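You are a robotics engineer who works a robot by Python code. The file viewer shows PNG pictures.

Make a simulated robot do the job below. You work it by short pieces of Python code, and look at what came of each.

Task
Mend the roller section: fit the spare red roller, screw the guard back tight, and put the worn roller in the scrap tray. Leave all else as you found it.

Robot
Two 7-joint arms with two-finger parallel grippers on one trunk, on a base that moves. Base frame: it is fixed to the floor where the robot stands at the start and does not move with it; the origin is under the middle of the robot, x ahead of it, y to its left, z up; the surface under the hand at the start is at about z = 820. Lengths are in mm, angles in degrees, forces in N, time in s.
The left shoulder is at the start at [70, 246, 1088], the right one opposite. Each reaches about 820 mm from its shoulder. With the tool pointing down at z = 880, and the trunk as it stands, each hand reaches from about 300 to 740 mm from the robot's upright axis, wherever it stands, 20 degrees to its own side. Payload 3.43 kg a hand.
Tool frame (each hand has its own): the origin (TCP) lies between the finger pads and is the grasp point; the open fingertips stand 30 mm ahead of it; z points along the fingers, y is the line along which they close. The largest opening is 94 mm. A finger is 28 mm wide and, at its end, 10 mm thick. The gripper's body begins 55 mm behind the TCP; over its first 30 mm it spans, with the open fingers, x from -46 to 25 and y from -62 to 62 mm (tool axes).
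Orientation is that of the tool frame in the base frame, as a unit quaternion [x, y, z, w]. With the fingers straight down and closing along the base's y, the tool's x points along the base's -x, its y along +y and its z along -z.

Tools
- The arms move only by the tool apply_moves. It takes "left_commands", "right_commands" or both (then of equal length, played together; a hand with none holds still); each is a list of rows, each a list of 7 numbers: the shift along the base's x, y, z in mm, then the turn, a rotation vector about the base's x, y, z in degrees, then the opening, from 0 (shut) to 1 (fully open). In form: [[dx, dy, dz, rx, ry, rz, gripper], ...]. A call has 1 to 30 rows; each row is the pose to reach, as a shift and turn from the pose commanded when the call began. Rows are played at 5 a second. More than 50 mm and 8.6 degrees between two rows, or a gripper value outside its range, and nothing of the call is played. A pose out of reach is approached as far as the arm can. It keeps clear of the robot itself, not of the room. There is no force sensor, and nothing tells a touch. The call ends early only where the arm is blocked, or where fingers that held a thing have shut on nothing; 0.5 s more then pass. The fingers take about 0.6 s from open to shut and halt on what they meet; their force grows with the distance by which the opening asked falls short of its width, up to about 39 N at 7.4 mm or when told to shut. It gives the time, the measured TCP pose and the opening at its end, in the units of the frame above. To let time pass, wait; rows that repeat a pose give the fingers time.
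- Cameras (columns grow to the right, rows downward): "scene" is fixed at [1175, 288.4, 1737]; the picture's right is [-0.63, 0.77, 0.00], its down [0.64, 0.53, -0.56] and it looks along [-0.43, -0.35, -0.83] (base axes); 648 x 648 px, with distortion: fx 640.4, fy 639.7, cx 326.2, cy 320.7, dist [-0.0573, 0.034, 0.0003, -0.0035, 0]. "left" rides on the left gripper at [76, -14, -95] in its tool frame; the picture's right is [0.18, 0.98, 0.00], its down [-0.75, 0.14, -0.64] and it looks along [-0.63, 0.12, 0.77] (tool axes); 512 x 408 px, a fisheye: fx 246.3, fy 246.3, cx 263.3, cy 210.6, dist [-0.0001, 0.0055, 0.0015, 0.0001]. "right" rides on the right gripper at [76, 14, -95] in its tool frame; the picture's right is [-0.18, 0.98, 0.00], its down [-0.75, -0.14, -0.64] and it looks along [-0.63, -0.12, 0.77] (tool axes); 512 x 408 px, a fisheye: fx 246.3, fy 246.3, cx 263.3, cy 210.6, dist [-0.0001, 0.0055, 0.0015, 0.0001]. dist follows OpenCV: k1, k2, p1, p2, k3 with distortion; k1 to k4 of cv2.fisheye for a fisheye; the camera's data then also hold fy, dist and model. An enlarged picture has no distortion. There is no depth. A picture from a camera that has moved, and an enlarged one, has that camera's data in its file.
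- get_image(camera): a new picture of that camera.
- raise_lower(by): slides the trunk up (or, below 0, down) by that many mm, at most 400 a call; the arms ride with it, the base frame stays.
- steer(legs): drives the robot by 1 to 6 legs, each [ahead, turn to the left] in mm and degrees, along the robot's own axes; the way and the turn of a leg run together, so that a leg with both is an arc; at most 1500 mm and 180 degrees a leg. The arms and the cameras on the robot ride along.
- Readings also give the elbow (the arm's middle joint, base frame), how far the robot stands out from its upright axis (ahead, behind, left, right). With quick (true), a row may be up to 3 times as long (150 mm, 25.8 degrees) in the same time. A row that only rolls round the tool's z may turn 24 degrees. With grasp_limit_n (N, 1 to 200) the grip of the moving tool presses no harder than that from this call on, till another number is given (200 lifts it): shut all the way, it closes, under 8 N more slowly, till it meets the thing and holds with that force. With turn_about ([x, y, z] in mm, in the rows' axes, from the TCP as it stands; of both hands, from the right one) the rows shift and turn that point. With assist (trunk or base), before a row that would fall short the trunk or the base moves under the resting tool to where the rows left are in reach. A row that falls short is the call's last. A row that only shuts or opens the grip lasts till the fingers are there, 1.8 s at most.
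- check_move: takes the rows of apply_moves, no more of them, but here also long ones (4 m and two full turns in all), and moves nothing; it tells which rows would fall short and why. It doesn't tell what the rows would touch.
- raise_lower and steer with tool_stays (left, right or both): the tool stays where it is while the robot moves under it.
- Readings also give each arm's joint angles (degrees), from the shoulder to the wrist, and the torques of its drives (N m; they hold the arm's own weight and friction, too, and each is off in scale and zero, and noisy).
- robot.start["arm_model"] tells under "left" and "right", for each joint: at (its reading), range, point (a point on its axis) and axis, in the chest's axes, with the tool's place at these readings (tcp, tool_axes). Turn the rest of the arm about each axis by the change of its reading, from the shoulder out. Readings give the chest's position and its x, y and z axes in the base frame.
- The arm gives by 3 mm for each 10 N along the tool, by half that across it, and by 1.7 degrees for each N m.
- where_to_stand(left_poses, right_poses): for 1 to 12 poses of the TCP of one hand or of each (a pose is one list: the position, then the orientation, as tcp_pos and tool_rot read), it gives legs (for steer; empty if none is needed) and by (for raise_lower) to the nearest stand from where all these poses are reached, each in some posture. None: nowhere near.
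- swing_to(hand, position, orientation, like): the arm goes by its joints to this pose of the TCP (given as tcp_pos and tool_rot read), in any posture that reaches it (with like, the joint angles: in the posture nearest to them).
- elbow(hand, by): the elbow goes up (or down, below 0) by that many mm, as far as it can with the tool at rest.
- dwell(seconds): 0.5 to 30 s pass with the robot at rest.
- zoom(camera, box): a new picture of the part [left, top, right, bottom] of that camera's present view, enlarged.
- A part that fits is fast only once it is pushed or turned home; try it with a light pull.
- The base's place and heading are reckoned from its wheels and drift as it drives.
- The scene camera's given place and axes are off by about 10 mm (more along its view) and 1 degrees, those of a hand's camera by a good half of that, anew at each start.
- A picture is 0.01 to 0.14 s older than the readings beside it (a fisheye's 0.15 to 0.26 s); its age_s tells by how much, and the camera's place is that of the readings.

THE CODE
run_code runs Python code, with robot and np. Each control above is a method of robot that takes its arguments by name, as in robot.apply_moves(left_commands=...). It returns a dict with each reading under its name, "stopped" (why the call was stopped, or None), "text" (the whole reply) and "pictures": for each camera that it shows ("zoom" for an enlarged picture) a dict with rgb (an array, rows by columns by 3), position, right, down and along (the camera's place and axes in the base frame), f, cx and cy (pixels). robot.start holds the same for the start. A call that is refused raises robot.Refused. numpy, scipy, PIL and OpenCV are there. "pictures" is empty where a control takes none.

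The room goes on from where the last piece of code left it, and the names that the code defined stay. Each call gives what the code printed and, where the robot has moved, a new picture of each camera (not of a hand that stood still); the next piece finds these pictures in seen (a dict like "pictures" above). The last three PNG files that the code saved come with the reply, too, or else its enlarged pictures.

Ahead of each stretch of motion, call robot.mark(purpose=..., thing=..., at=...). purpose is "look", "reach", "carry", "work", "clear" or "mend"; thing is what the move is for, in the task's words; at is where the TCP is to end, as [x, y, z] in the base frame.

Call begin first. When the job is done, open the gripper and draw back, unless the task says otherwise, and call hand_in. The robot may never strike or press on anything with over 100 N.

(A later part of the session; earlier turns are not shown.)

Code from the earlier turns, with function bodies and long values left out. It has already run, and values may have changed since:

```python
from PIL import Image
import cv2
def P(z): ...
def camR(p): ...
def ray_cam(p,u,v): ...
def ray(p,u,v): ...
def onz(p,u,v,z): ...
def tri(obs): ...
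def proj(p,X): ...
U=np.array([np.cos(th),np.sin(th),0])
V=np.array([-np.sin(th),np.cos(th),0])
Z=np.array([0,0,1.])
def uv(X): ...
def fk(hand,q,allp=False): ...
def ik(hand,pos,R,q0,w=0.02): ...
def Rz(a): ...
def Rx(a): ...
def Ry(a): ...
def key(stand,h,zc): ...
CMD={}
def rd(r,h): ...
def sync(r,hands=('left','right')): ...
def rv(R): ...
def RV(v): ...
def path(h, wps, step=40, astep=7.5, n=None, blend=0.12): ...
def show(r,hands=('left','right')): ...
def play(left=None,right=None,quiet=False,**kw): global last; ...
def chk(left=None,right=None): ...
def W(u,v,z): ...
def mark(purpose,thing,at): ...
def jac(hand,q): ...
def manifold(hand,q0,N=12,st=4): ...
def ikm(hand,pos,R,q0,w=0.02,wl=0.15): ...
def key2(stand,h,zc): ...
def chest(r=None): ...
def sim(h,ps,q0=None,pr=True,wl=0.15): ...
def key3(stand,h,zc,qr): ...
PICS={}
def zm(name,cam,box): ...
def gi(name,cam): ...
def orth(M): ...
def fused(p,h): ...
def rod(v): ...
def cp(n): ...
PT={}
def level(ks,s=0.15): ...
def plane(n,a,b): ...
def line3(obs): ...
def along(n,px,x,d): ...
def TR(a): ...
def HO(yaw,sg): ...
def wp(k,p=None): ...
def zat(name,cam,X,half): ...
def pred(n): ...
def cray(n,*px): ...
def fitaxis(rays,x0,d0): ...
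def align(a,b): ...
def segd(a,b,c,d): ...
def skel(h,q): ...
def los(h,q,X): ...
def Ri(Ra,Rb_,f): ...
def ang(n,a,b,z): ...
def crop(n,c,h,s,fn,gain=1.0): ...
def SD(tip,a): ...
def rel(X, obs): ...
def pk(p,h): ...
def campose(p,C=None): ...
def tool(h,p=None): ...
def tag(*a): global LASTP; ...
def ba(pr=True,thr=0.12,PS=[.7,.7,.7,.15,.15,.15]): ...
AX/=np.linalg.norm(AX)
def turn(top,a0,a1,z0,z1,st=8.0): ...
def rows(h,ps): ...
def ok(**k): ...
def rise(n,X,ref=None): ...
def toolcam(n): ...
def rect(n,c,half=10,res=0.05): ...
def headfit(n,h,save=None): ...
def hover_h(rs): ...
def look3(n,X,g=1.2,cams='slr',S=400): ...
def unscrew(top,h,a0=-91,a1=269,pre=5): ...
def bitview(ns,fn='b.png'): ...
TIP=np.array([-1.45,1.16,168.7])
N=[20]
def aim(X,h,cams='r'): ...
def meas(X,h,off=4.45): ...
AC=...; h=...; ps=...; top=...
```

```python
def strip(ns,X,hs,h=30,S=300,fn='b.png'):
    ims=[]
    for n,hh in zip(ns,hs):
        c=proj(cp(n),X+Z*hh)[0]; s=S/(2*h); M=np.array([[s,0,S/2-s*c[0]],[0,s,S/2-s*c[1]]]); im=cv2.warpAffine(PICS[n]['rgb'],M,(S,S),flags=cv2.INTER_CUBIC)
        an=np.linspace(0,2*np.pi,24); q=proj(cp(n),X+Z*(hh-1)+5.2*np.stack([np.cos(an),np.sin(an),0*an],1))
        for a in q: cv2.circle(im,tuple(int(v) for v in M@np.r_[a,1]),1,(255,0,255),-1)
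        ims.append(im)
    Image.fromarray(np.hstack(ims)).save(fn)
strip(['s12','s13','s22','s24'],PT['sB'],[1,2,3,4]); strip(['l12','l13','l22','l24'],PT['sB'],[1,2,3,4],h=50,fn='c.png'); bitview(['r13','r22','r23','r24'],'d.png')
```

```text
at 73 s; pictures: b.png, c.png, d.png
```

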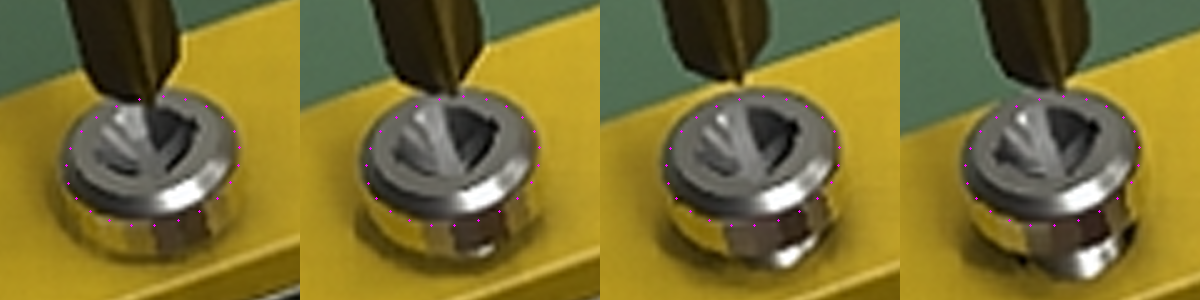

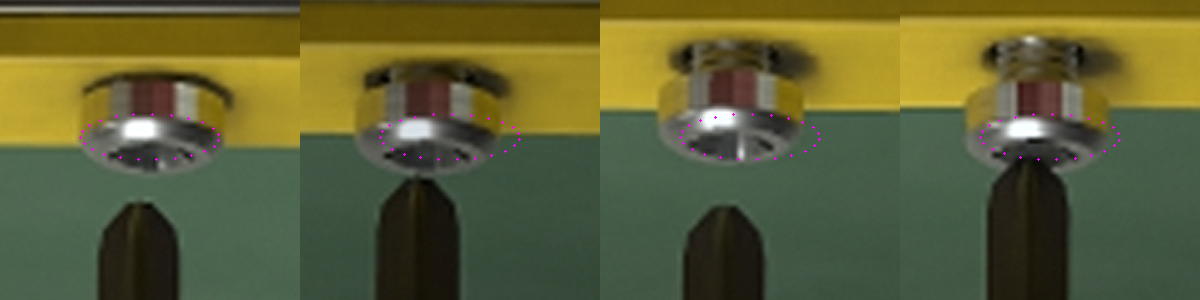

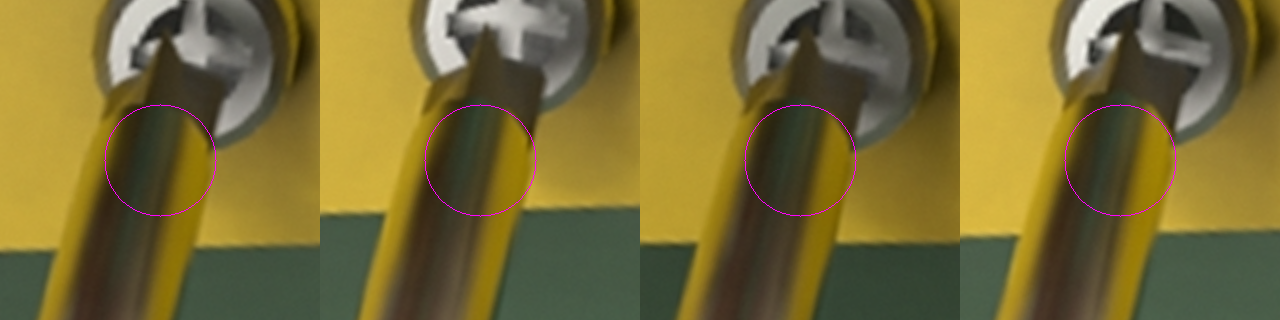

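```python
def patch(n,X,h,s=4):
    c=proj(cp(n),X)[0]; S=int(2*h*s); M=np.array([[s,0,S/2-s*c[0]],[0,s,S/2-s*c[1]]]); return cv2.warpAffine(PICS[n]['rgb'],M,(S,S),flags=cv2.INTER_CUBIC)
def track(n,X,h,ref):
    T=patch(ref[0],X+Z*ref[1],18).astype(np.float32); yy,xx=(np.mgrid[:144,:144]-72)/4
    a=np.radians(-18); xr=xx*np.cos(a)+yy*np.sin(a); yr=-xx*np.sin(a)+yy*np.cos(a)-1.2; rr=np.hypot(xr/18,yr/13); m=((rr<1.0)&(rr>0.65)&(yr>-3)).astype(np.float32)
    I=patch(n,X+Z*h,48).astype(np.float32); R_=cv2.matchTemplate(I,T,cv2.TM_SQDIFF,mask=np.dstack([m]*3)); y,x=np.unravel_index(np.argmin(R_),R_.shape)
    d=(np.array([x,y])-120)/4; p=cp(n); c=proj(p,X)[0]; J=np.stack([proj(p,X+Z)[0]-c,proj(p,X+U)[0]-c],1); s=np.linalg.solve(J,d); return round(h+s[0],2),round(s[1],2),round(float(np.sqrt(R_.min()/m.sum()/3)),1)
print([track(n,PT['sB'],h_,('s7a',0)) for n,h_ in (('s12',1),('s13',2),('s22',3),('s24',4))])
def strokes(X,h,cnt,ref,a0=-91,a1=269):
    global top,AC
    dh=(a1-a0)/360
    for it in range(cnt):
        if AC!=a0:
            p3=turn(top,AC,a0,h+7,h+5,st=22.6); mark('work','guard screw',p3[-1][0]); r=play(right=p3,quiet=True); AC=a0
            if r['stopped']: break
        w,q=aim(X,h)
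        if np.linalg.norm(w)>2 or q<0.5: break
        top=top+w*0.8
        ps=unscrew(top,h,a0,a1)+[SD(top+[0,0,h+dh+z],a1) for z in (1,7)]
        if not ok(right=ps): break
        mark('work','guard screw',ps[-1][0]); r=play(right=ps); AC=a1
        N[0]+=1; n=str(N[0]); look3(n,X+[0,0,h+dh]); t=track('s'+n,X,h+dh,ref); print('rise',n,t)
        if r['stopped'] or not abs(t[0]-h-dh)<0.25 or abs(t[1])>0.25: break
        h+=dh
    return h
h=strokes(PT['sB'],4.0,1,('s7a',0))
```

```text
[(np.float64(1.14), np.float64(0.05), 7.7), (np.float64(2.14), np.float64(0.05), 9.1), (np.float64(2.9), np.float64(0.02), 10.1), (np.float64(3.9), np.float64(0.02), 9.9)]
aim 25 [0.79 0.36] uv [0.38 0.78] 5.14 0.67 h 5.2
every row is in reach
right pos [ 727.1 -378.8 1067.7] uv [ 819.06  -36.02 1067.7 ] d [ 0.5   1.1  -0.84] dR [ 0.19 -0.16  0.01] w 30.1 
   q [89.6, 18.8, 107.0, 98.2, -37.0, -134.8, -151.9] tq [14.18, 0.85, 7.78, 0.74, 0.04, -0.03, -0.05] elb [ 664. -321. 1160.]
t 81.9 stopped None chest [382.2, -107.8, 1153.5] [380.9, -109.9, -37.8]
rise 26 (np.float64(5.0), np.float64(-0.0), 9.9)
at 82 s; pictures: scene, v.png
```

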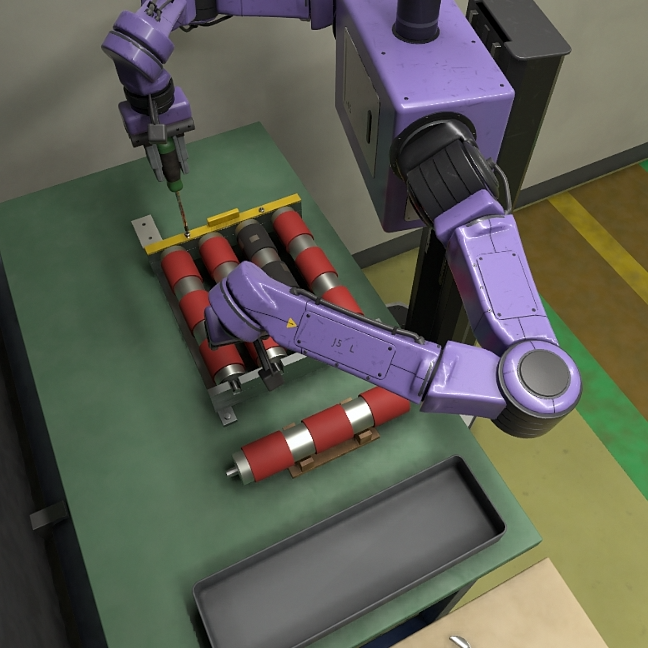

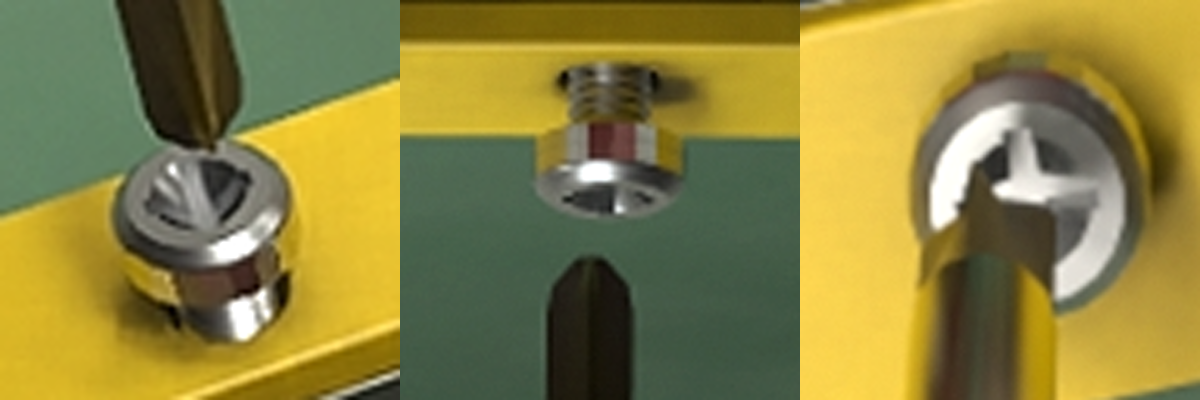

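```python
def hover_h(rs): return (CMD['right'][0]+CMD['right'][1]@TIP)[2]-top[2]-rs+1.3
h=strokes(PT['sB'],5.0,3,('s7a',0))
```

```text
aim 27 [ 0.5  -0.01] uv [-0.   0.5] 5.18 0.68 h 6.3
every row is in reach
right pos [ 727.4 -379.4 1068.2] uv [ 819.59  -36.44 1068.2 ] d [ 0.63  0.14 -1.34] dR [ 0.1   0.19 -0.15] w 30.1 
   q [90.5, 18.6, 106.4, 97.6, -36.4, -134.6, -152.1] tq [14.6, 0.08, 7.68, 0.17, 0.12, -0.12, 0.01] elb [ 666. -321. 1165.]
t 90.3 stopped None chest [381.1, -108.2, 1151.8] [380.9, -109.9, -37.8]
rise 28 (np.float64(5.01), np.float64(0.03), 9.3)
at 90 s; pictures: scene, v.png
```

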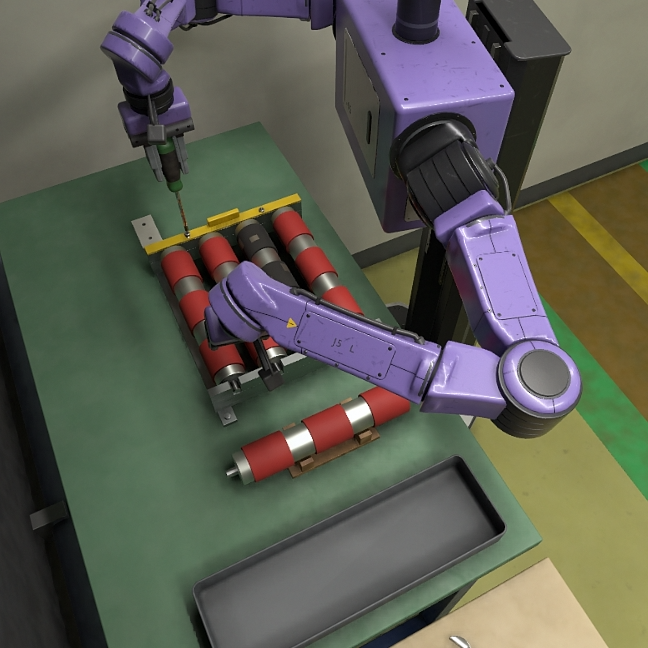

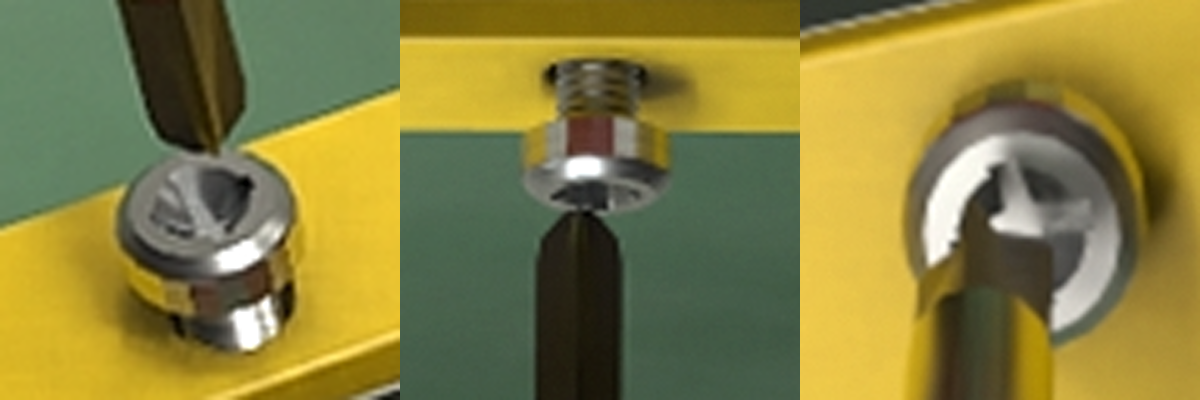

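```python
topB=top.copy(); print(uv(topB-PT['sB']))
topA=PT['sA']+(topB-PT['sB'])
def hop(t0,t1,a0,a1,zc_,n=18):
    out=[]
    for f in np.linspace(0,1,n+1)[1:]:
        s=np.clip((f-0.06)/0.82,0,1); s=s*s*(3-2*s); p=t0+(t1-t0)*s
        up=min(1,f/0.25); dn=min(1,(1-f)/0.25); sm=lambda x:np.sin(x*np.pi/2)
        p[2]=t0[2]+(zc_-t0[2])*sm(up) if f<0.5 else t1[2]+(zc_-t1[2])*sm(dn)
        out.append(SD(p,a0+(a1-a0)*f))
    return out
tipc=lambda:CMD['right'][0]+CMD['right'][1]@TIP
ps=hop(tipc(),topA+[0,0,7],269,-91,925); chk(right=ps)
qs=sim('right',ps[2::3]); print(); sim('right',unscrew(topA,0)[::2],qs[-1]);
print('handle',[uv(tri([(cp('z4'),*a),(cp('l6b'),*b)])[0]) for a,b in (((260,218),(14,338)),)])
```

```text
[ 0.27 -1.63 -1.4 ]
every row is in reach
[ 812.  -37. 1090.] [ 105.   21.   95.   98.  -34. -120. -102.] 0.0 el [ 650. -328. 1228.]
[ 782.  -37. 1094.] [ 120.   23.   81.  105.  -30. -105.  -50.] 0.0 el [ 620. -332. 1288.]
[ 739.  -37. 1094.] [139.  23.  68. 114. -23. -89.   1.] 0.0 el [ 572. -319. 1353.]
[ 699.  -37. 1094.] [147.  23.  65. 121. -18. -84.  59.] 0.0 el [ 540. -315. 1378.]
[ 676.  -37. 1090.] [148.  25.  66. 126. -18. -83. 121.] 0.0 el [ 533. -324. 1377.]
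[ 675.  -37. 1064.] [162.  15.  53. 128. -10. -66. 163.] 0.0 el [ 494. -267. 1419.]

[ 675.  -37. 1059.] [162.  15.  52. 129. -10. -64. 162.] 0.0 el [ 495. -265. 1419.]
[ 675.  -37. 1052.] [162.  14.  52. 129. -11. -62. 161.] 0.0 el [ 497. -261. 1419.]
[ 675.  -37. 1052.] [147.  23.  62. 129. -24. -74. 135.] 0.0 el [ 543. -315. 1376.]
[ 675.  -37. 1052.] [136.  27.  71. 129. -30. -84. 100.] 0.0 el [ 571. -339. 1340.]
[ 675.  -37. 1052.] [125.  29.  79. 129. -33. -93.  64.] 0.0 el [ 594. -355. 1301.]
[ 675.  -37. 1052.] [ 114.   31.   88.  129.  -35. -103.   27.] 0.0 el [ 612. -365. 1260.]
[ 675.  -37. 1053.] [ 104.   31.   97.  129.  -36. -114.  -10.] 0.0 el [ 627. -369. 1217.]
[ 675.  -37. 1053.] [  92.   29.  105.  129.  -34. -126.  -46.] 0.0 el [ 638. -365. 1171.]
[ 675.  -37. 1053.] [  87.   28.  109.  129.  -32. -132.  -86.] 0.0 el [ 642. -360. 1150.]
[ 675.  -37. 1053.] [  87.   28.  109.  129.  -31. -133. -131.] 0.0 el [ 642. -359. 1149.]
handle [array([776.26, -40.82, 899.76])]
at 90 s; pictures: scene
```

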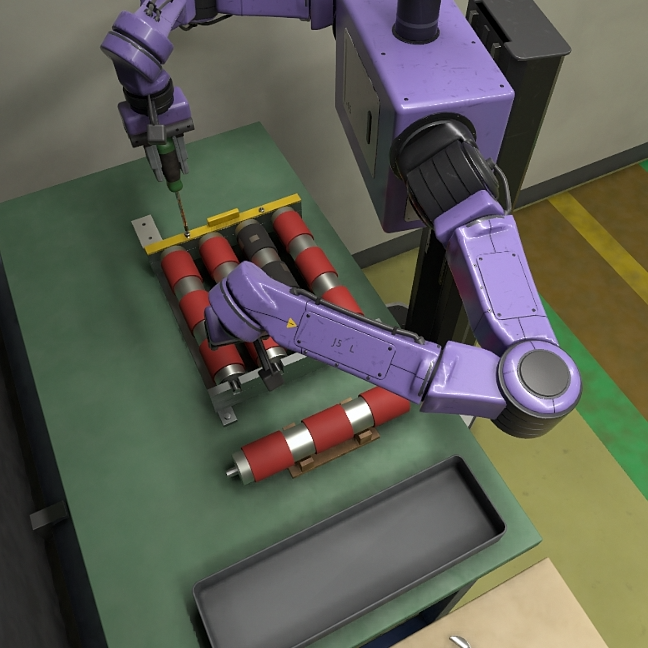

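```python
ps=hop(tipc(),topA+[0,0,7],269,-91,920)
mark('reach','guard screw',ps[-1][0])
try: r=play(right=ps)
except robot.Refused as e:
    print(e); r=None
if r:
    AC=-91; top=topA.copy()
    w,q=aim(PT['sA'],0,cams='sr'); refA=('s%d'%N[0],0)
```

```text
row 1 steps farther than a row can; nothing moved
at 90 s; pictures: scene
```

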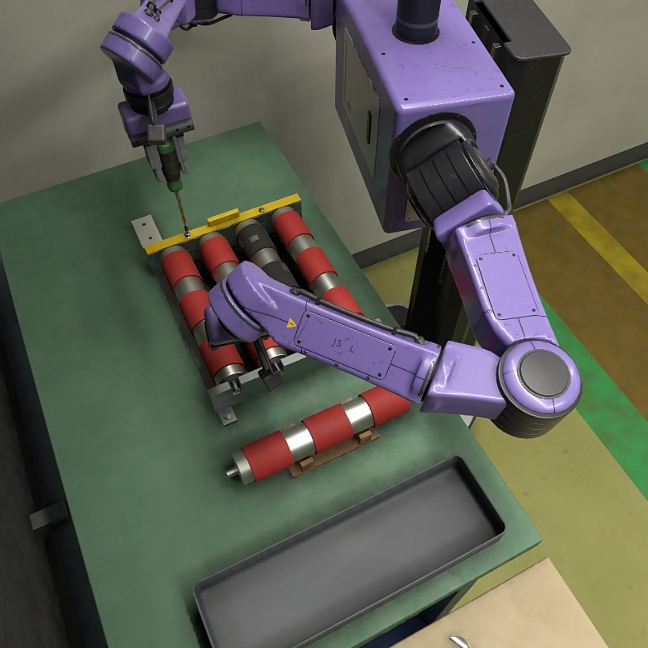

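```python
r=play(right=ps,quick=True)
AC=-91; top=topA.copy()
w,q=aim(PT['sA'],0,cams='sr'); refA=('s%d'%N[0],0)
```

```text
right pos [ 596.1 -319.5 1062.6] uv [ 675.28  -37.64 1062.6 ] d [ 0.26 -0.47 -0.98] dR [ 0.03 -0.12 -0.09] w 30.1 
   q [163.1, 14.2, 52.1, 128.2, -8.8, -64.6, 161.5] tq [7.49, 3.42, 2.36, -5.02, 0.13, 0.04, 0.02] elb [ 491. -263. 1420.]
t 94.4 stopped None chest [380.7, -108.9, 1152.6] [380.9, -109.9, -37.8]
aim 29 [0.13 0.39] uv [0.39 0.13] 4.72 0.69 h 8.3
at 94 s; pictures: scene, right, v.png
```

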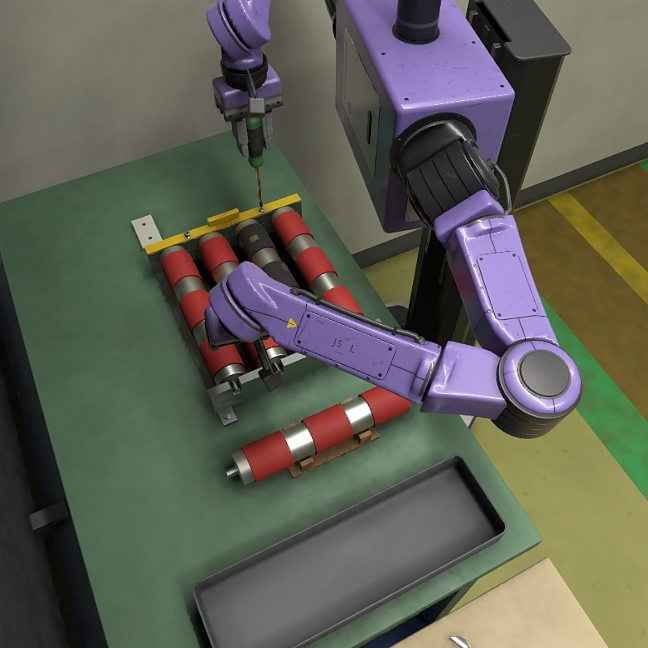

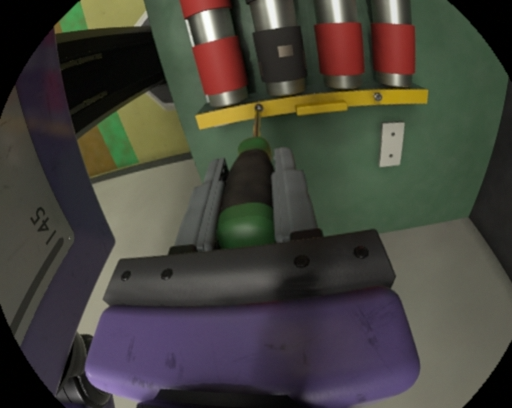

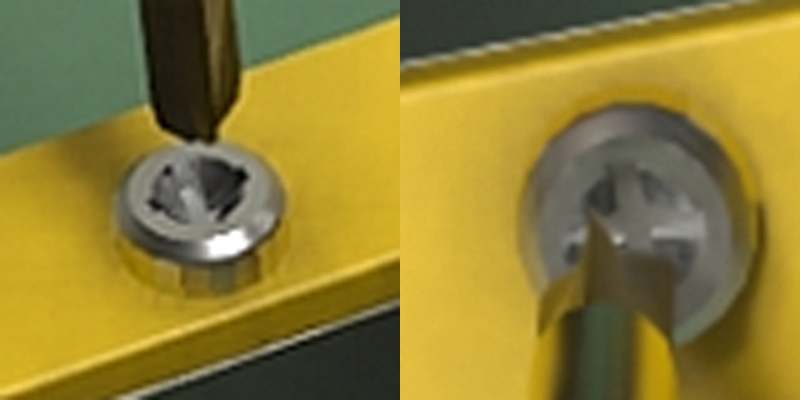

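```python
top=top+w
ps=[SD(top+[0,0,z],-91) for z in (2.5,-1.5,-5,-7)]+turn(top,-91,-59,-7,-7,st=8.1)+turn(top,-59,269,-7,-4,st=22.6)+[SD(top+[0,0,1+z],269) for z in (1,7)]
if ok(right=ps):
    mark('work','guard screw',ps[-1][0]); r=play(right=ps); AC=269; print(r['stands out'],r['chest axes'])
    N[0]+=1; n=str(N[0]); look3(n,PT['sA']+[0,0,1],cams='sr'); print(track('s'+n,PT['sA'],1,refA))
```

```text
every row is in reach
right pos [ 595.4 -318.  1065.4] uv [ 674.01  -36.58 1065.4 ] d [-0.85  1.08  0.82] dR [ 0.07  0.04 -0.09] w 30.2 
   q [83.2, 25.2, 114.4, 128.1, -25.2, -142.3, -122.8] tq [11.33, 0.56, 6.59, -0.06, 0.07, -0.01, 0.02] elb [ 647. -351. 1132.]
t 99.9 stopped None chest [380.4, -108.4, 1152.4] [380.9, -109.9, -37.8]
[428.0, 272.0, 607.0, 414.0] [[0.7886, -0.6149, 0.0001], [0.6149, 0.7886, -0.0001], [0.0, 0.0001, 1.0]]
(np.float64(0.86), np.float64(-0.07), 12.0)
at 100 s; pictures: scene, v.png
```

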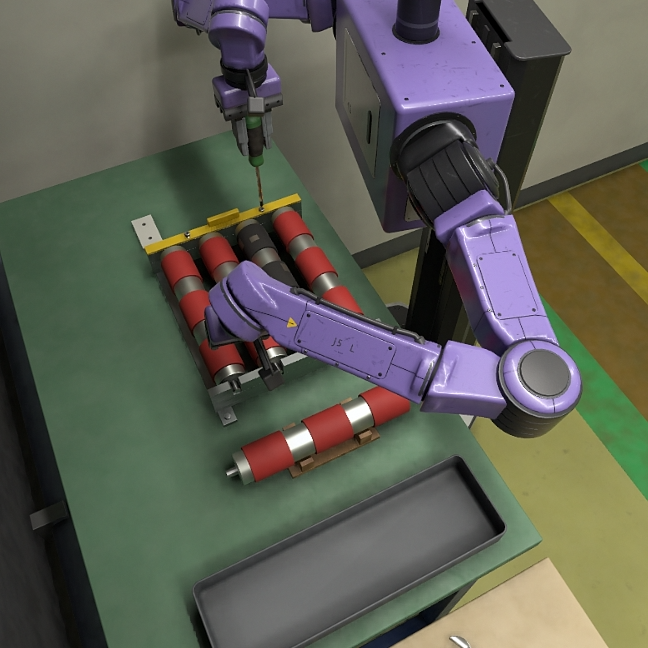

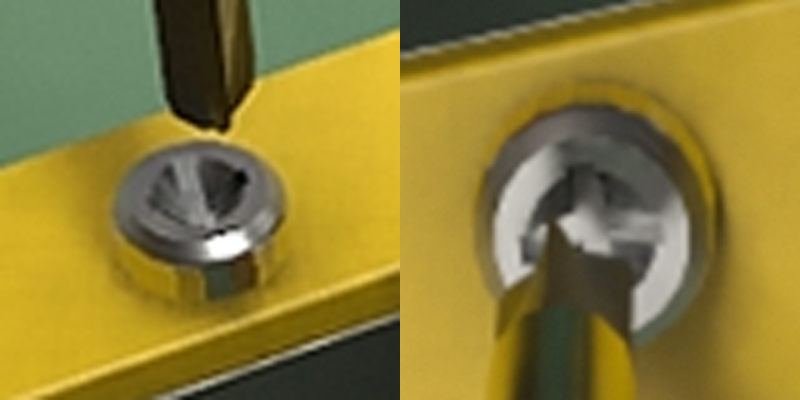

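```python
_look3=look3
def look3(n,X,g=1.2,cams='sr',S=400): return _look3(n,X,g,cams,S)
h=strokes(PT['sA'],1.0,3,refA); print(h)
```

```text
aim 31 [0.22 0.17] uv [0.17 0.22] 4.75 0.65 h 6.3
every row is in reach
right pos [ 597.1 -318.3 1065.1] uv [ 675.68  -36.13 1065.1 ] d [ 0.66  0.68 -0.48] dR [ 0.28 -0.1  -0.15] w 30.2 
   q [83.3, 25.6, 114.1, 128.1, -26.2, -141.0, -124.2] tq [11.29, 0.65, 6.55, -0.43, 0.11, -0.06, -0.01] elb [ 649. -352. 1135.]
t 108.5 stopped None chest [381.0, -108.3, 1154.6] [380.9, -109.9, -37.8]
rise 32 (np.float64(1.86), np.float64(-0.07), 11.4)
aim 33 [-1.05  0.1 ] uv [ 0.09 -1.06] 5.26 0.65 h 6.3
every row is in reach
right pos [ 597.5 -319.4 1065. ] uv [ 676.5   -36.96 1065.  ] d [ 1.35  0.38 -1.58] dR [ 0.06  0.04 -0.15] w 29.9 
   q [84.1, 25.5, 113.7, 127.9, -25.7, -141.0, -124.1] tq [11.5, -0.25, 6.62, -0.46, 0.12, 0.0, -0.01] elb [ 647. -352. 1138.]
t 117.1 stopped None chest [381.9, -108.3, 1152.5] [380.9, -109.9, -37.8]
rise 34 (np.float64(2.86), np.float64(-0.07), 13.5)
aim 35 [-0.76 -0.43] uv [-0.44 -0.75] 5.19 0.62 h 6.3
every row is in reach
right pos [ 595.1 -320.4 1067.1] uv [ 674.75  -38.88 1067.1 ] d [-0.48 -0.23 -0.48] dR [ 0.22 -0.   -0.15] w 29.9 
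   q [83.5, 25.6, 114.7, 128.2, -24.8, -142.2, -123.0] tq [11.41, -0.23, 6.52, -0.04, 0.12, 0.07, 0.04] elb [ 650. -353. 1135.]
t 125.8 stopped None chest [382.1, -108.4, 1152.4] [380.9, -109.9, -37.8]
rise 36 (np.float64(3.86), np.float64(-0.07), 11.8)
4.0
at 126 s; pictures: scene, v.png
```

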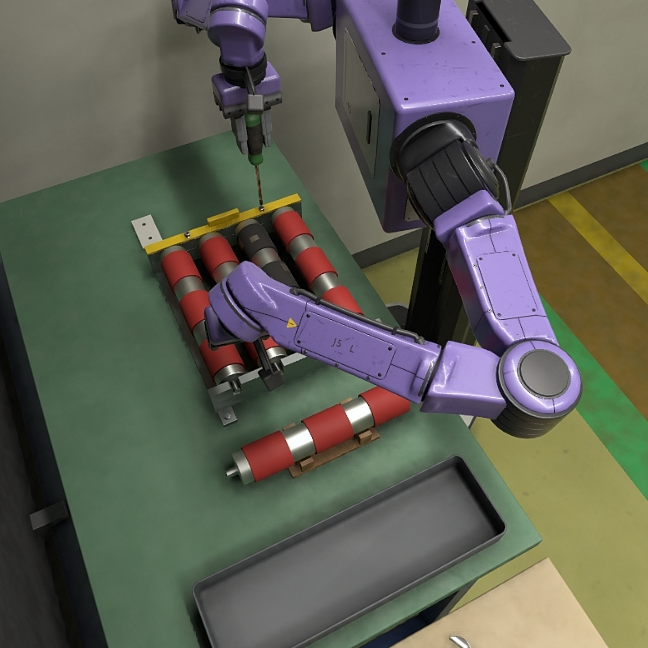

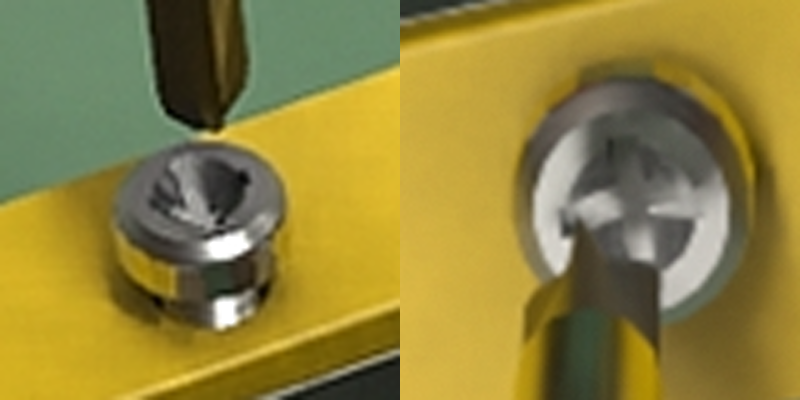

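```python
p3=turn(top,AC,-91,4+7,4+5,st=22.6); mark('work','guard screw',p3[-1][0]); r=play(right=p3); AC=-91
w,q=aim(PT['sA'],4,cams='sr'); bitview(['r29','r33','r35','r37'],'d.png')
```

```text
right pos [ 595.8 -320.8 1065.5] uv [ 675.55  -38.95 1065.5 ] d [ 0.22 -0.63 -0.08] dR [0.32 0.06 0.01] w 29.9 
   q [164.2, 14.0, 51.2, 128.1, -7.1, -64.7, 159.7] tq [6.6, 3.39, 2.33, -5.13, -0.05, 0.05, -0.05] elb [ 486. -261. 1421.]
t 129.7 stopped None chest [381.9, -108.6, 1151.9] [380.9, -109.9, -37.8]
aim 37 [1.38 0.3 ] uv [0.33 1.37] 5.26 0.68 h 6.3
at 130 s; pictures: scene, v.png, d.png
```

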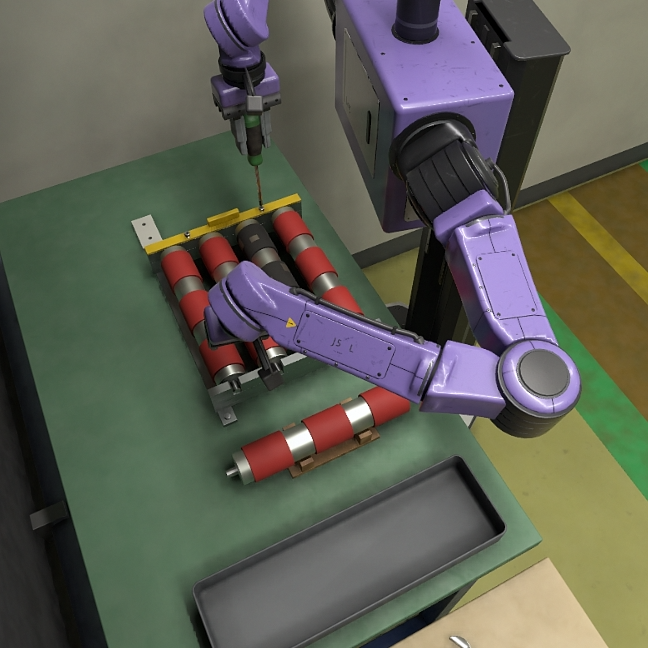

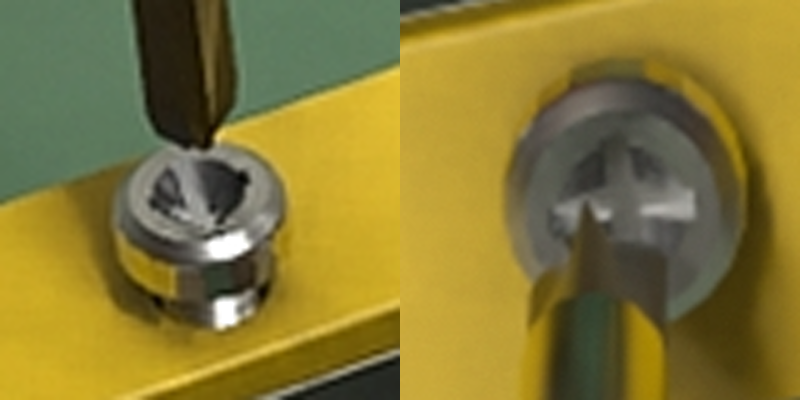

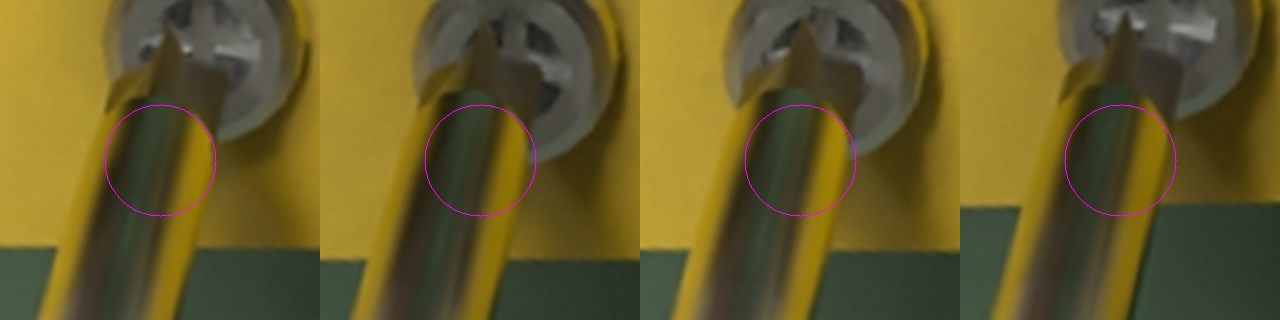

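```python
top=top+w*0.9
TIP=np.array([-0.65,1.16,168.7]); AX=np.array([-0.001,0.007,1.]); AX/=np.linalg.norm(AX); PT['R:tip']=TIP.copy(); PT['R:col']=TIP-AX*15.5
ps=unscrew(top,4,-91,309,pre=4.5)+[SD(top+[0,0,5+z],309) for z in (1,8)]
if ok(right=ps):
    mark('work','guard screw',ps[-1][0]); r=play(right=ps); AC=309
    N[0]+=1; n=str(N[0]); look3(n,PT['sA']+[0,0,5],cams='sr'); print(track('s'+n,PT['sA'],5,refA)); topA=top.copy()
```

```text
every row is in reach
right pos [ 597.2 -317.9 1068.9] uv [ 675.6   -35.73 1068.9 ] d [ 0.92  0.73 -0.68] dR [-0.02  0.08 -0.03] w 29.9 
   q [80.4, 22.9, 117.0, 127.5, -19.6, -151.1, -155.0] tq [11.34, -0.22, 6.6, -0.1, 0.14, 0.05, 0.01] elb [ 653. -341. 1122.]
t 134.7 stopped None chest [381.4, -108.9, 1152.8] [380.9, -109.9, -37.8]
(np.float64(4.5), np.float64(-0.38), 16.0)
at 135 s; pictures: scene, right, v.png
```

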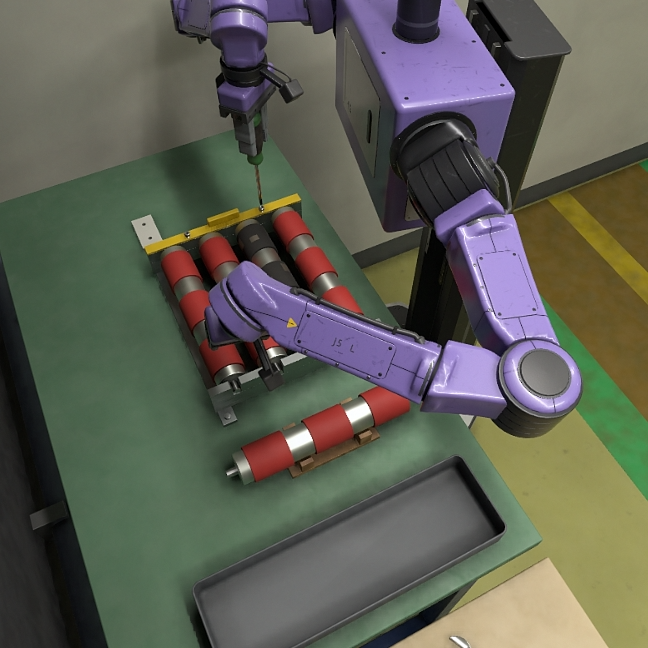

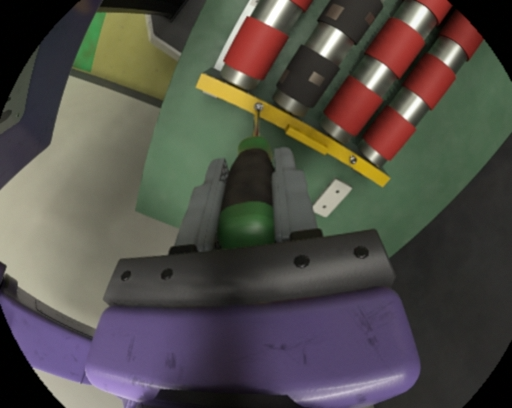

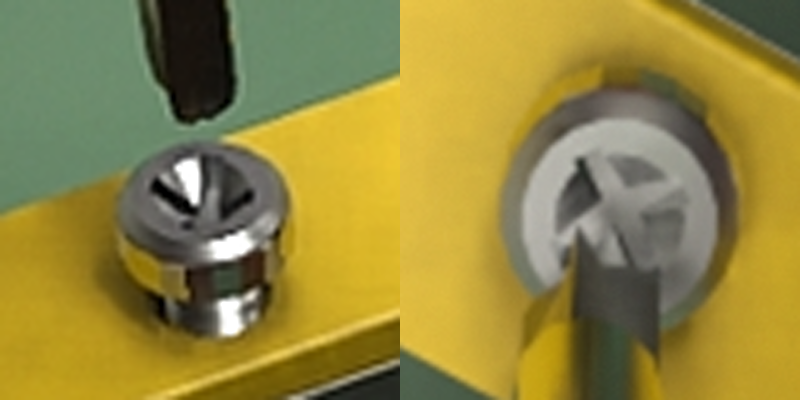

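```python
def onu(n,px,u):
    o,d=ray(cp(n),*px); return uv(o+d*(u-o@U)/(d@U))
def onv(n,px,v):
    o,d=ray(cp(n),*px); return uv(o+d*(v-o@V)/(d@V))
for px in ((147,191),(169,273),(160,176),(181,238),(183,252),(253,138),(260,150),(163,172),(247,68),(260,134),(182,234)): print('far',px,onu('l2a',px,896.8))
for px in ((338,250),(240,222),(223,180),(243,184),(258,218),(335,241),(232,134),(299,152)): print('near',px,onu('z9',px,596.5))
for px in ((384,352),(342,372),(327,361),(318,345)): print('far',px,onu('r1a',px,896.8))
zat('r40','right',W(747,-37,895),32); zat('s40','scene',W(747,-37,895),54)
```

```text
far (147, 191) [896.8  -28.37 884.74]
far (169, 273) [896.8  -46.84 885.48]
far (160, 176) [896.8  -28.49 881.69]
far (181, 238) [896.8  -43.44 881.3 ]
far (183, 252) [896.8  -46.39 881.72]
far (253, 138) [896.8  -42.23 860.74]
far (260, 150) [896.8  -46.29 859.72]
far (163, 172) [896.8  -28.42 880.94]
far (247, 68) [896.8  -27.98 858.5 ]
far (260, 134) [896.8  -43.2  858.87]
far (182, 234) [896.8  -42.96 880.89]
near (338, 250) [596.5  -29.81 885.28]
near (240, 222) [596.5  -47.69 884.71]
near (223, 180) [596.5  -48.4  862.38]
near (243, 184) [596.5  -44.45 861.37]
near (258, 218) [596.5  -43.78 879.56]
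near (335, 241) [596.5  -29.61 880.56]
near (232, 134) [596.5  -43.01 829.11]
near (299, 152) [596.5  -28.89 828.32]
far (384, 352) [896.8  -28.01 885.01]
far (342, 372) [896.8  -47.19 886.07]
far (327, 361) [896.8  -45.5  856.91]
far (318, 345) [896.8  -39.16 818.99]
at 135 s; pictures: 264_zoom.png, 266_zoom.png
```

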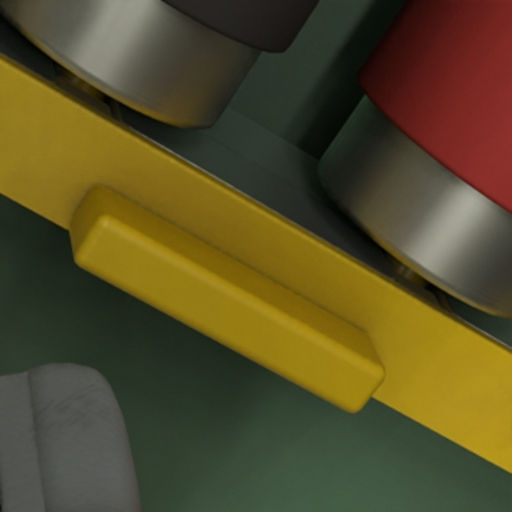

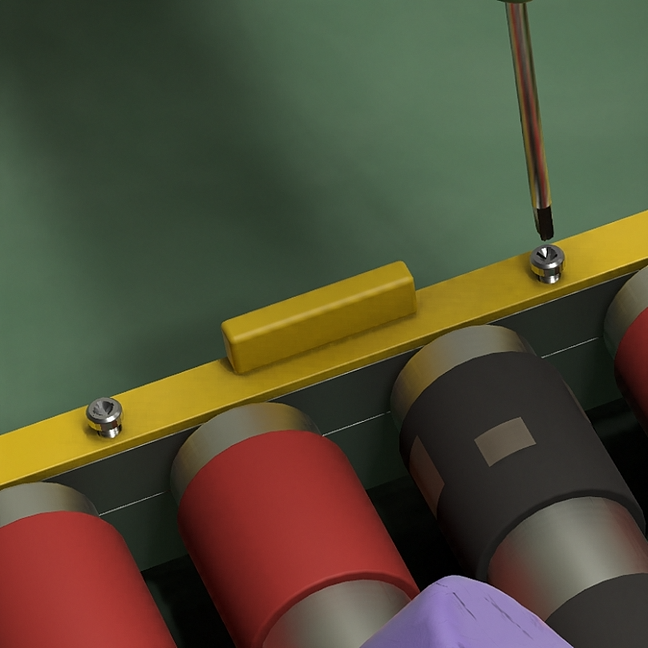

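```python
def spline(pts,n,ease=True):
    from scipy.interpolate import PchipInterpolator
    pts=np.array(pts,float); L=np.r_[0,np.cumsum(np.linalg.norm(np.diff(pts,axis=0),axis=1))]; f=PchipInterpolator(L/L[-1],pts)
    t=np.linspace(0,1,n+1)[1:]; s=(0.35*t+0.65*t*t*(3-2*t)) if ease else t
    return f(s),s
n=24
Pp,s=spline([tipc(),tipc()+W(12,-8,30),W(830,-110,975),W(935,-290,992)],n)
pr_=[SD(p,309+(125-309)*(i+1)/n) for i,p in enumerate(Pp)]
qs=sim('right',pr_[1::2])
RS=TR(-90); pA=PT['sA']+[0,0,5+30+14]
Pp,s=spline([CMD['left'][0],W(720,130,985),pA+W(3,12,22),pA],18)
pl=[tuple(CMD['left'])]*8+[(p,Ri(CMD['left'][1],RS,min(1,si*1.1)),0.7+(0.3-0.7)*si) for p,si in zip(Pp,s)]
print(); qs=sim('left',pl[9::2]); print(los('left',qs[-1],PT['sA'])); chk(left=pl,right=pr_);
```

```text
[ 681.  -40. 1087.] [  89.   26.  114.  126.  -21. -141. -149.] 0.0 el [ 648. -353. 1159.]
[ 693.  -47. 1104.] [  96.   28.  111.  123.  -21. -135. -142.] 0.0 el [ 639. -362. 1191.]
[ 719.  -57. 1117.] [ 102.   30.  106.  117.  -22. -132. -136.] 0.0 el [ 630. -367. 1215.]
[ 759.  -69. 1129.] [ 105.   30.  103.  109.  -23. -131. -129.] 0.0 el [ 627. -365. 1228.]
[ 803.  -87. 1138.] [ 108.   29.   99.  100.  -23. -131. -123.] 0.0 el [ 627. -360. 1238.]
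[ 834. -114. 1145.] [ 110.   29.   95.   93.  -24. -130. -116.] 0.0 el [ 623. -361. 1247.]
[ 856. -147. 1150.] [ 112.   30.   92.   88.  -24. -129. -108.] 0.0 el [ 616. -366. 1254.]
[ 878. -182. 1155.] [ 114.   31.   88.   82.  -24. -129. -100.] 0.0 el [ 611. -368. 1260.]
[ 898. -216. 1158.] [ 116.   31.   84.   76.  -24. -128.  -93.] 0.0 el [ 609. -368. 1264.]
[ 914. -247. 1160.] [ 117.   30.   80.   69.  -24. -128.  -84.] 0.0 el [ 609. -365. 1268.]
[ 927. -273. 1161.] [ 118.   29.   77.   63.  -24. -127.  -75.] 0.0 el [ 611. -360. 1272.]
[ 935. -290. 1161.] [ 119.   28.   73.   59.  -23. -125.  -65.] 0.0 el [ 613. -355. 1276.]

[808. 240. 974.] [144.  98.  37. 136. -53. -91. -20.] 0.0 el [ 587.  567. 1122.]
[782. 215. 979.] [144.  93.  37. 141. -55. -88. -11.] 0.0 el [ 601.  565. 1142.]
[754. 181. 983.] [102.  83.  81. 144. -55. -89.   2.] 6.8 el [ 642.  549. 1162.]
[727. 142. 985.] [  66.   66.  118.  144.  -54. -108.   28.] 12.6 el [ 703.  505. 1108.]
[705.  96. 984.] [  69.   51.  113.  144.  -55. -118.   49.] 2.6 el [ 750.  446. 1089.]
[691.  42. 978.] [  75.   36.  105.  137.  -55. -121.   61.] 0.0 el [ 787.  374. 1096.]
[682.  -1. 969.] [  79.   24.   99.  128.  -54. -122.   67.] 0.0 el [ 800.  314. 1103.]
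[677. -26. 959.] [  79.   18.   97.  123.  -55. -122.   69.] 0.0 el [ 802.  283. 1102.]
[675. -36. 938.] [  76.   16.   95.  121.  -59. -121.   68.] 0.0 el [ 798.  274. 1087.]
[85, 14, 84, 13]
left hand would fall short: row 14, 15, 16, 17, 18, 19 (row 14: joint 4 at its end (1 is at the shoulder); short by 19.0 mm and 2.0 degrees; the last pose is in reach with the trunk moved by -400.0 mm; with assist the robot looks for a place from which the rows are in reach)
at 135 s; pictures: scene
```

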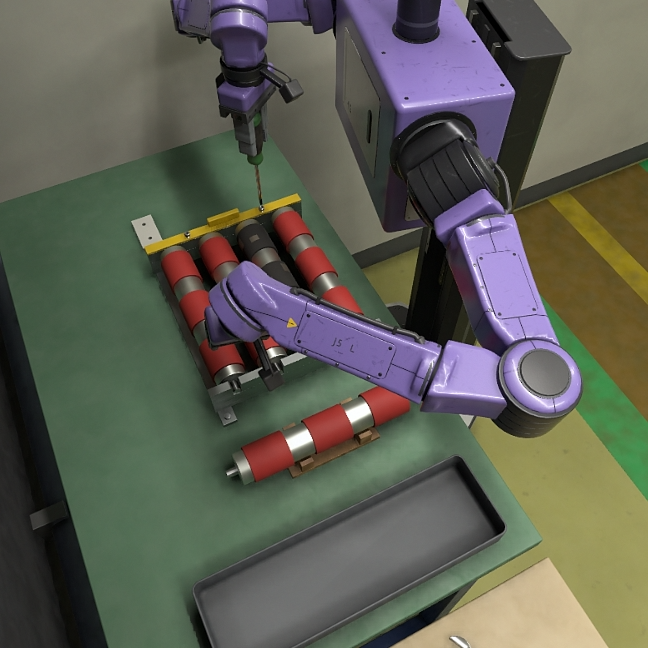

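```python
n=22
Pp,s=spline([tipc(),tipc()+W(12,-4,30),W(880,-90,975),W(945,-282,992)],n)
pr_=[SD(p,309+(125-309)*(i+1)/n) for i,p in enumerate(Pp)]
qs=sim('right',pr_[1::4])
pB=PT['sB']+[0,0,5+30+12]
Pp,s=spline([CMD['left'][0],W(822,100,975),pB+W(0,14,16),pB],14)
pl=[tuple(CMD['left'])]*12+[(p,Ri(CMD['left'][1],RS,min(1,si*1.1)),0.7+(0.3-0.7)*si) for p,si in zip(Pp,s)]
print(); qs=sim('left',pl[13::2]); print(los('left',qs[-1],PT['sB'])); chk(left=pl,right=pr_)
qq=sim('left',[(PT['h1']+[0,0,45],RS,0),(PT['sA']+[0,0,28],RS,0)],qs[-1]); print(los('left',qq[0],PT['h1']),los('left',qq[1],PT['sA']))
```

```text
[ 682.  -39. 1091.] [  90.   25.  114.  125.  -21. -141. -149.] 0.0 el [ 648. -352. 1164.]
[ 740.  -47. 1120.] [ 102.   27.  105.  112.  -23. -132. -134.] 0.0 el [ 639. -353. 1217.]
[ 853.  -67. 1138.] [ 107.   20.   98.   86.  -27. -131. -121.] 0.0 el [ 652. -320. 1239.]
[ 902. -137. 1151.] [ 112.   22.   90.   74.  -26. -129. -104.] 0.0 el [ 640. -330. 1256.]
[ 932. -222. 1159.] [ 115.   25.   82.   63.  -25. -128.  -86.] 0.0 el [ 628. -341. 1266.]
[ 945. -282. 1161.] [ 118.   25.   74.   55.  -23. -126.  -65.] 0.0 el [ 623. -343. 1273.]

[825. 229. 972.] [143.  89.  36. 132. -53. -83. -22.] 0.0 el [ 611.  562. 1156.]
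[824. 186. 974.] [139.  73.  39. 132. -54. -73. -15.] 0.0 el [ 658.  533. 1213.]
[823. 133. 975.] [134.  56.  44. 129. -53. -67.  -5.] 0.0 el [ 706.  476. 1264.]
[821.  77. 974.] [131.  39.  49. 122. -49. -66.   4.] 0.0 el [ 741.  403. 1296.]
[820.  21. 966.] [127.  24.  52. 113. -44. -67.  10.] 0.0 el [ 759.  328. 1306.]
[819. -18. 954.] [124.  13.  54. 104. -40. -70.  14.] 0.0 el [ 765.  274. 1300.]
[819. -35. 936.] [122.  10.  54. 101. -41. -69.  14.] 0.0 el [ 770.  254. 1289.]
[116, 115, 80, 12]
every row is in reach
[ 877. -158.  872.] [ 90. -10.  71.  55. -53. -89.  12.] 0.0 el [ 772.  150. 1144.]
[675. -36. 917.] [108.  11.  70. 121. -60. -79.  50.] 0.0 el [ 792.  252. 1234.]
[126, 106, 82, 11] [19, 31, 69, 0]
at 135 s; pictures: scene
```

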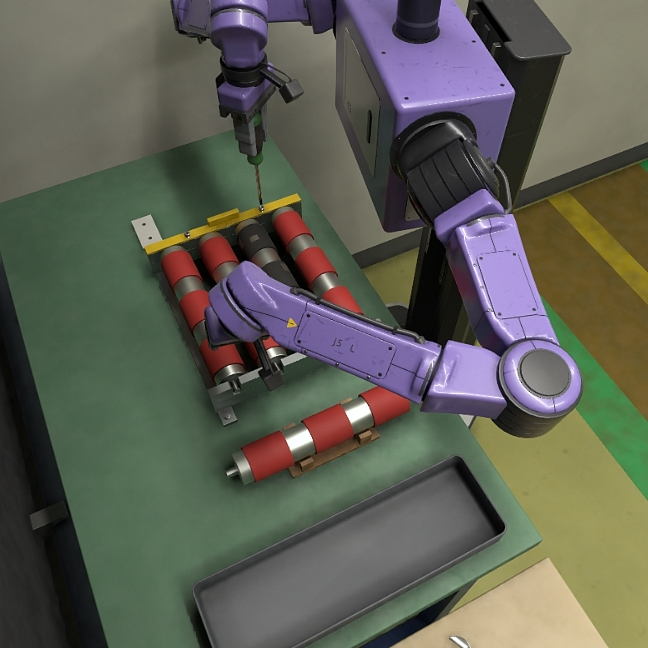

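```python
mark('reach','guard screw',pB); r=play(left=pl,right=pr_); PARK=list(CMD['right'])
def views(n,X,cams='slr',mm=22,S=400,g=1.2,fn='v.png'):
    ims=[]
    for k,cam in (('s','scene'),('l','left'),('r','right')):
        if k not in cams: continue
        p0=cp(gi('_'+cam,cam)); dist=np.linalg.norm(X-p0['position']); zat(k+n,cam,X,54 if k=='s' else max(22,1.3*mm/dist*246))
        p=cp(k+n); c=proj(p,X)[0]; dz=(X-p['position'])@p['along']; s=S/2/(mm*p['f']/dz)
        M=np.array([[s,0,S/2-s*c[0]],[0,s,S/2-s*c[1]]]); ims.append(np.clip(cv2.warpAffine(p['rgb'],M,(S,S),flags=cv2.INTER_CUBIC)*float(g),0,255).astype(np.uint8))
        q=dict(PICS[k+n]); q['f']*=s; q['cx']=s*q['cx']+M[0,2]+S*(len(ims)-1); q['cy']=s*q['cy']+M[1,2]; PICS[k.upper()+n]=q
    im=np.hstack(ims)
    for k in cams: PICS[k.upper()+n]['rgb']=im
    Image.fromarray(im).save(fn)
views('50',PT['sB']+[0,0,5])
```

```text
left pos [ 726.4 -377.5  938.2] uv [817.88 -35.14 938.2 ] d [-0.82  0.37  1.97] dR [ 0.16 -0.04 -0.16] w 28.4 
   q [123.9, 8.2, 51.7, 101.0, -38.8, -66.7, 11.9] tq [12.79, 3.93, 5.66, -5.19, 0.08, 0.02, -0.23] elb [ 764.  249. 1298.]
right pos [ 738.1 -655.9 1159.2] uv [ 946.14 -282.51 1159.2 ] d [ 0.75 -0.47 -1.5 ] dR [-0.47  0.04  0.23] w 29.9 
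   q [114.8, 26.0, 80.2, 55.5, -25.9, -129.7, -61.7] tq [16.84, -0.27, 5.98, -1.48, 0.05, -0.1, -0.02] elb [ 624. -346. 1262.]
t 140.4 stopped None chest [380.1, -109.4, 1152.2] [380.9, -109.9, -37.8]
at 140 s; pictures: scene, right, left, v.png
```

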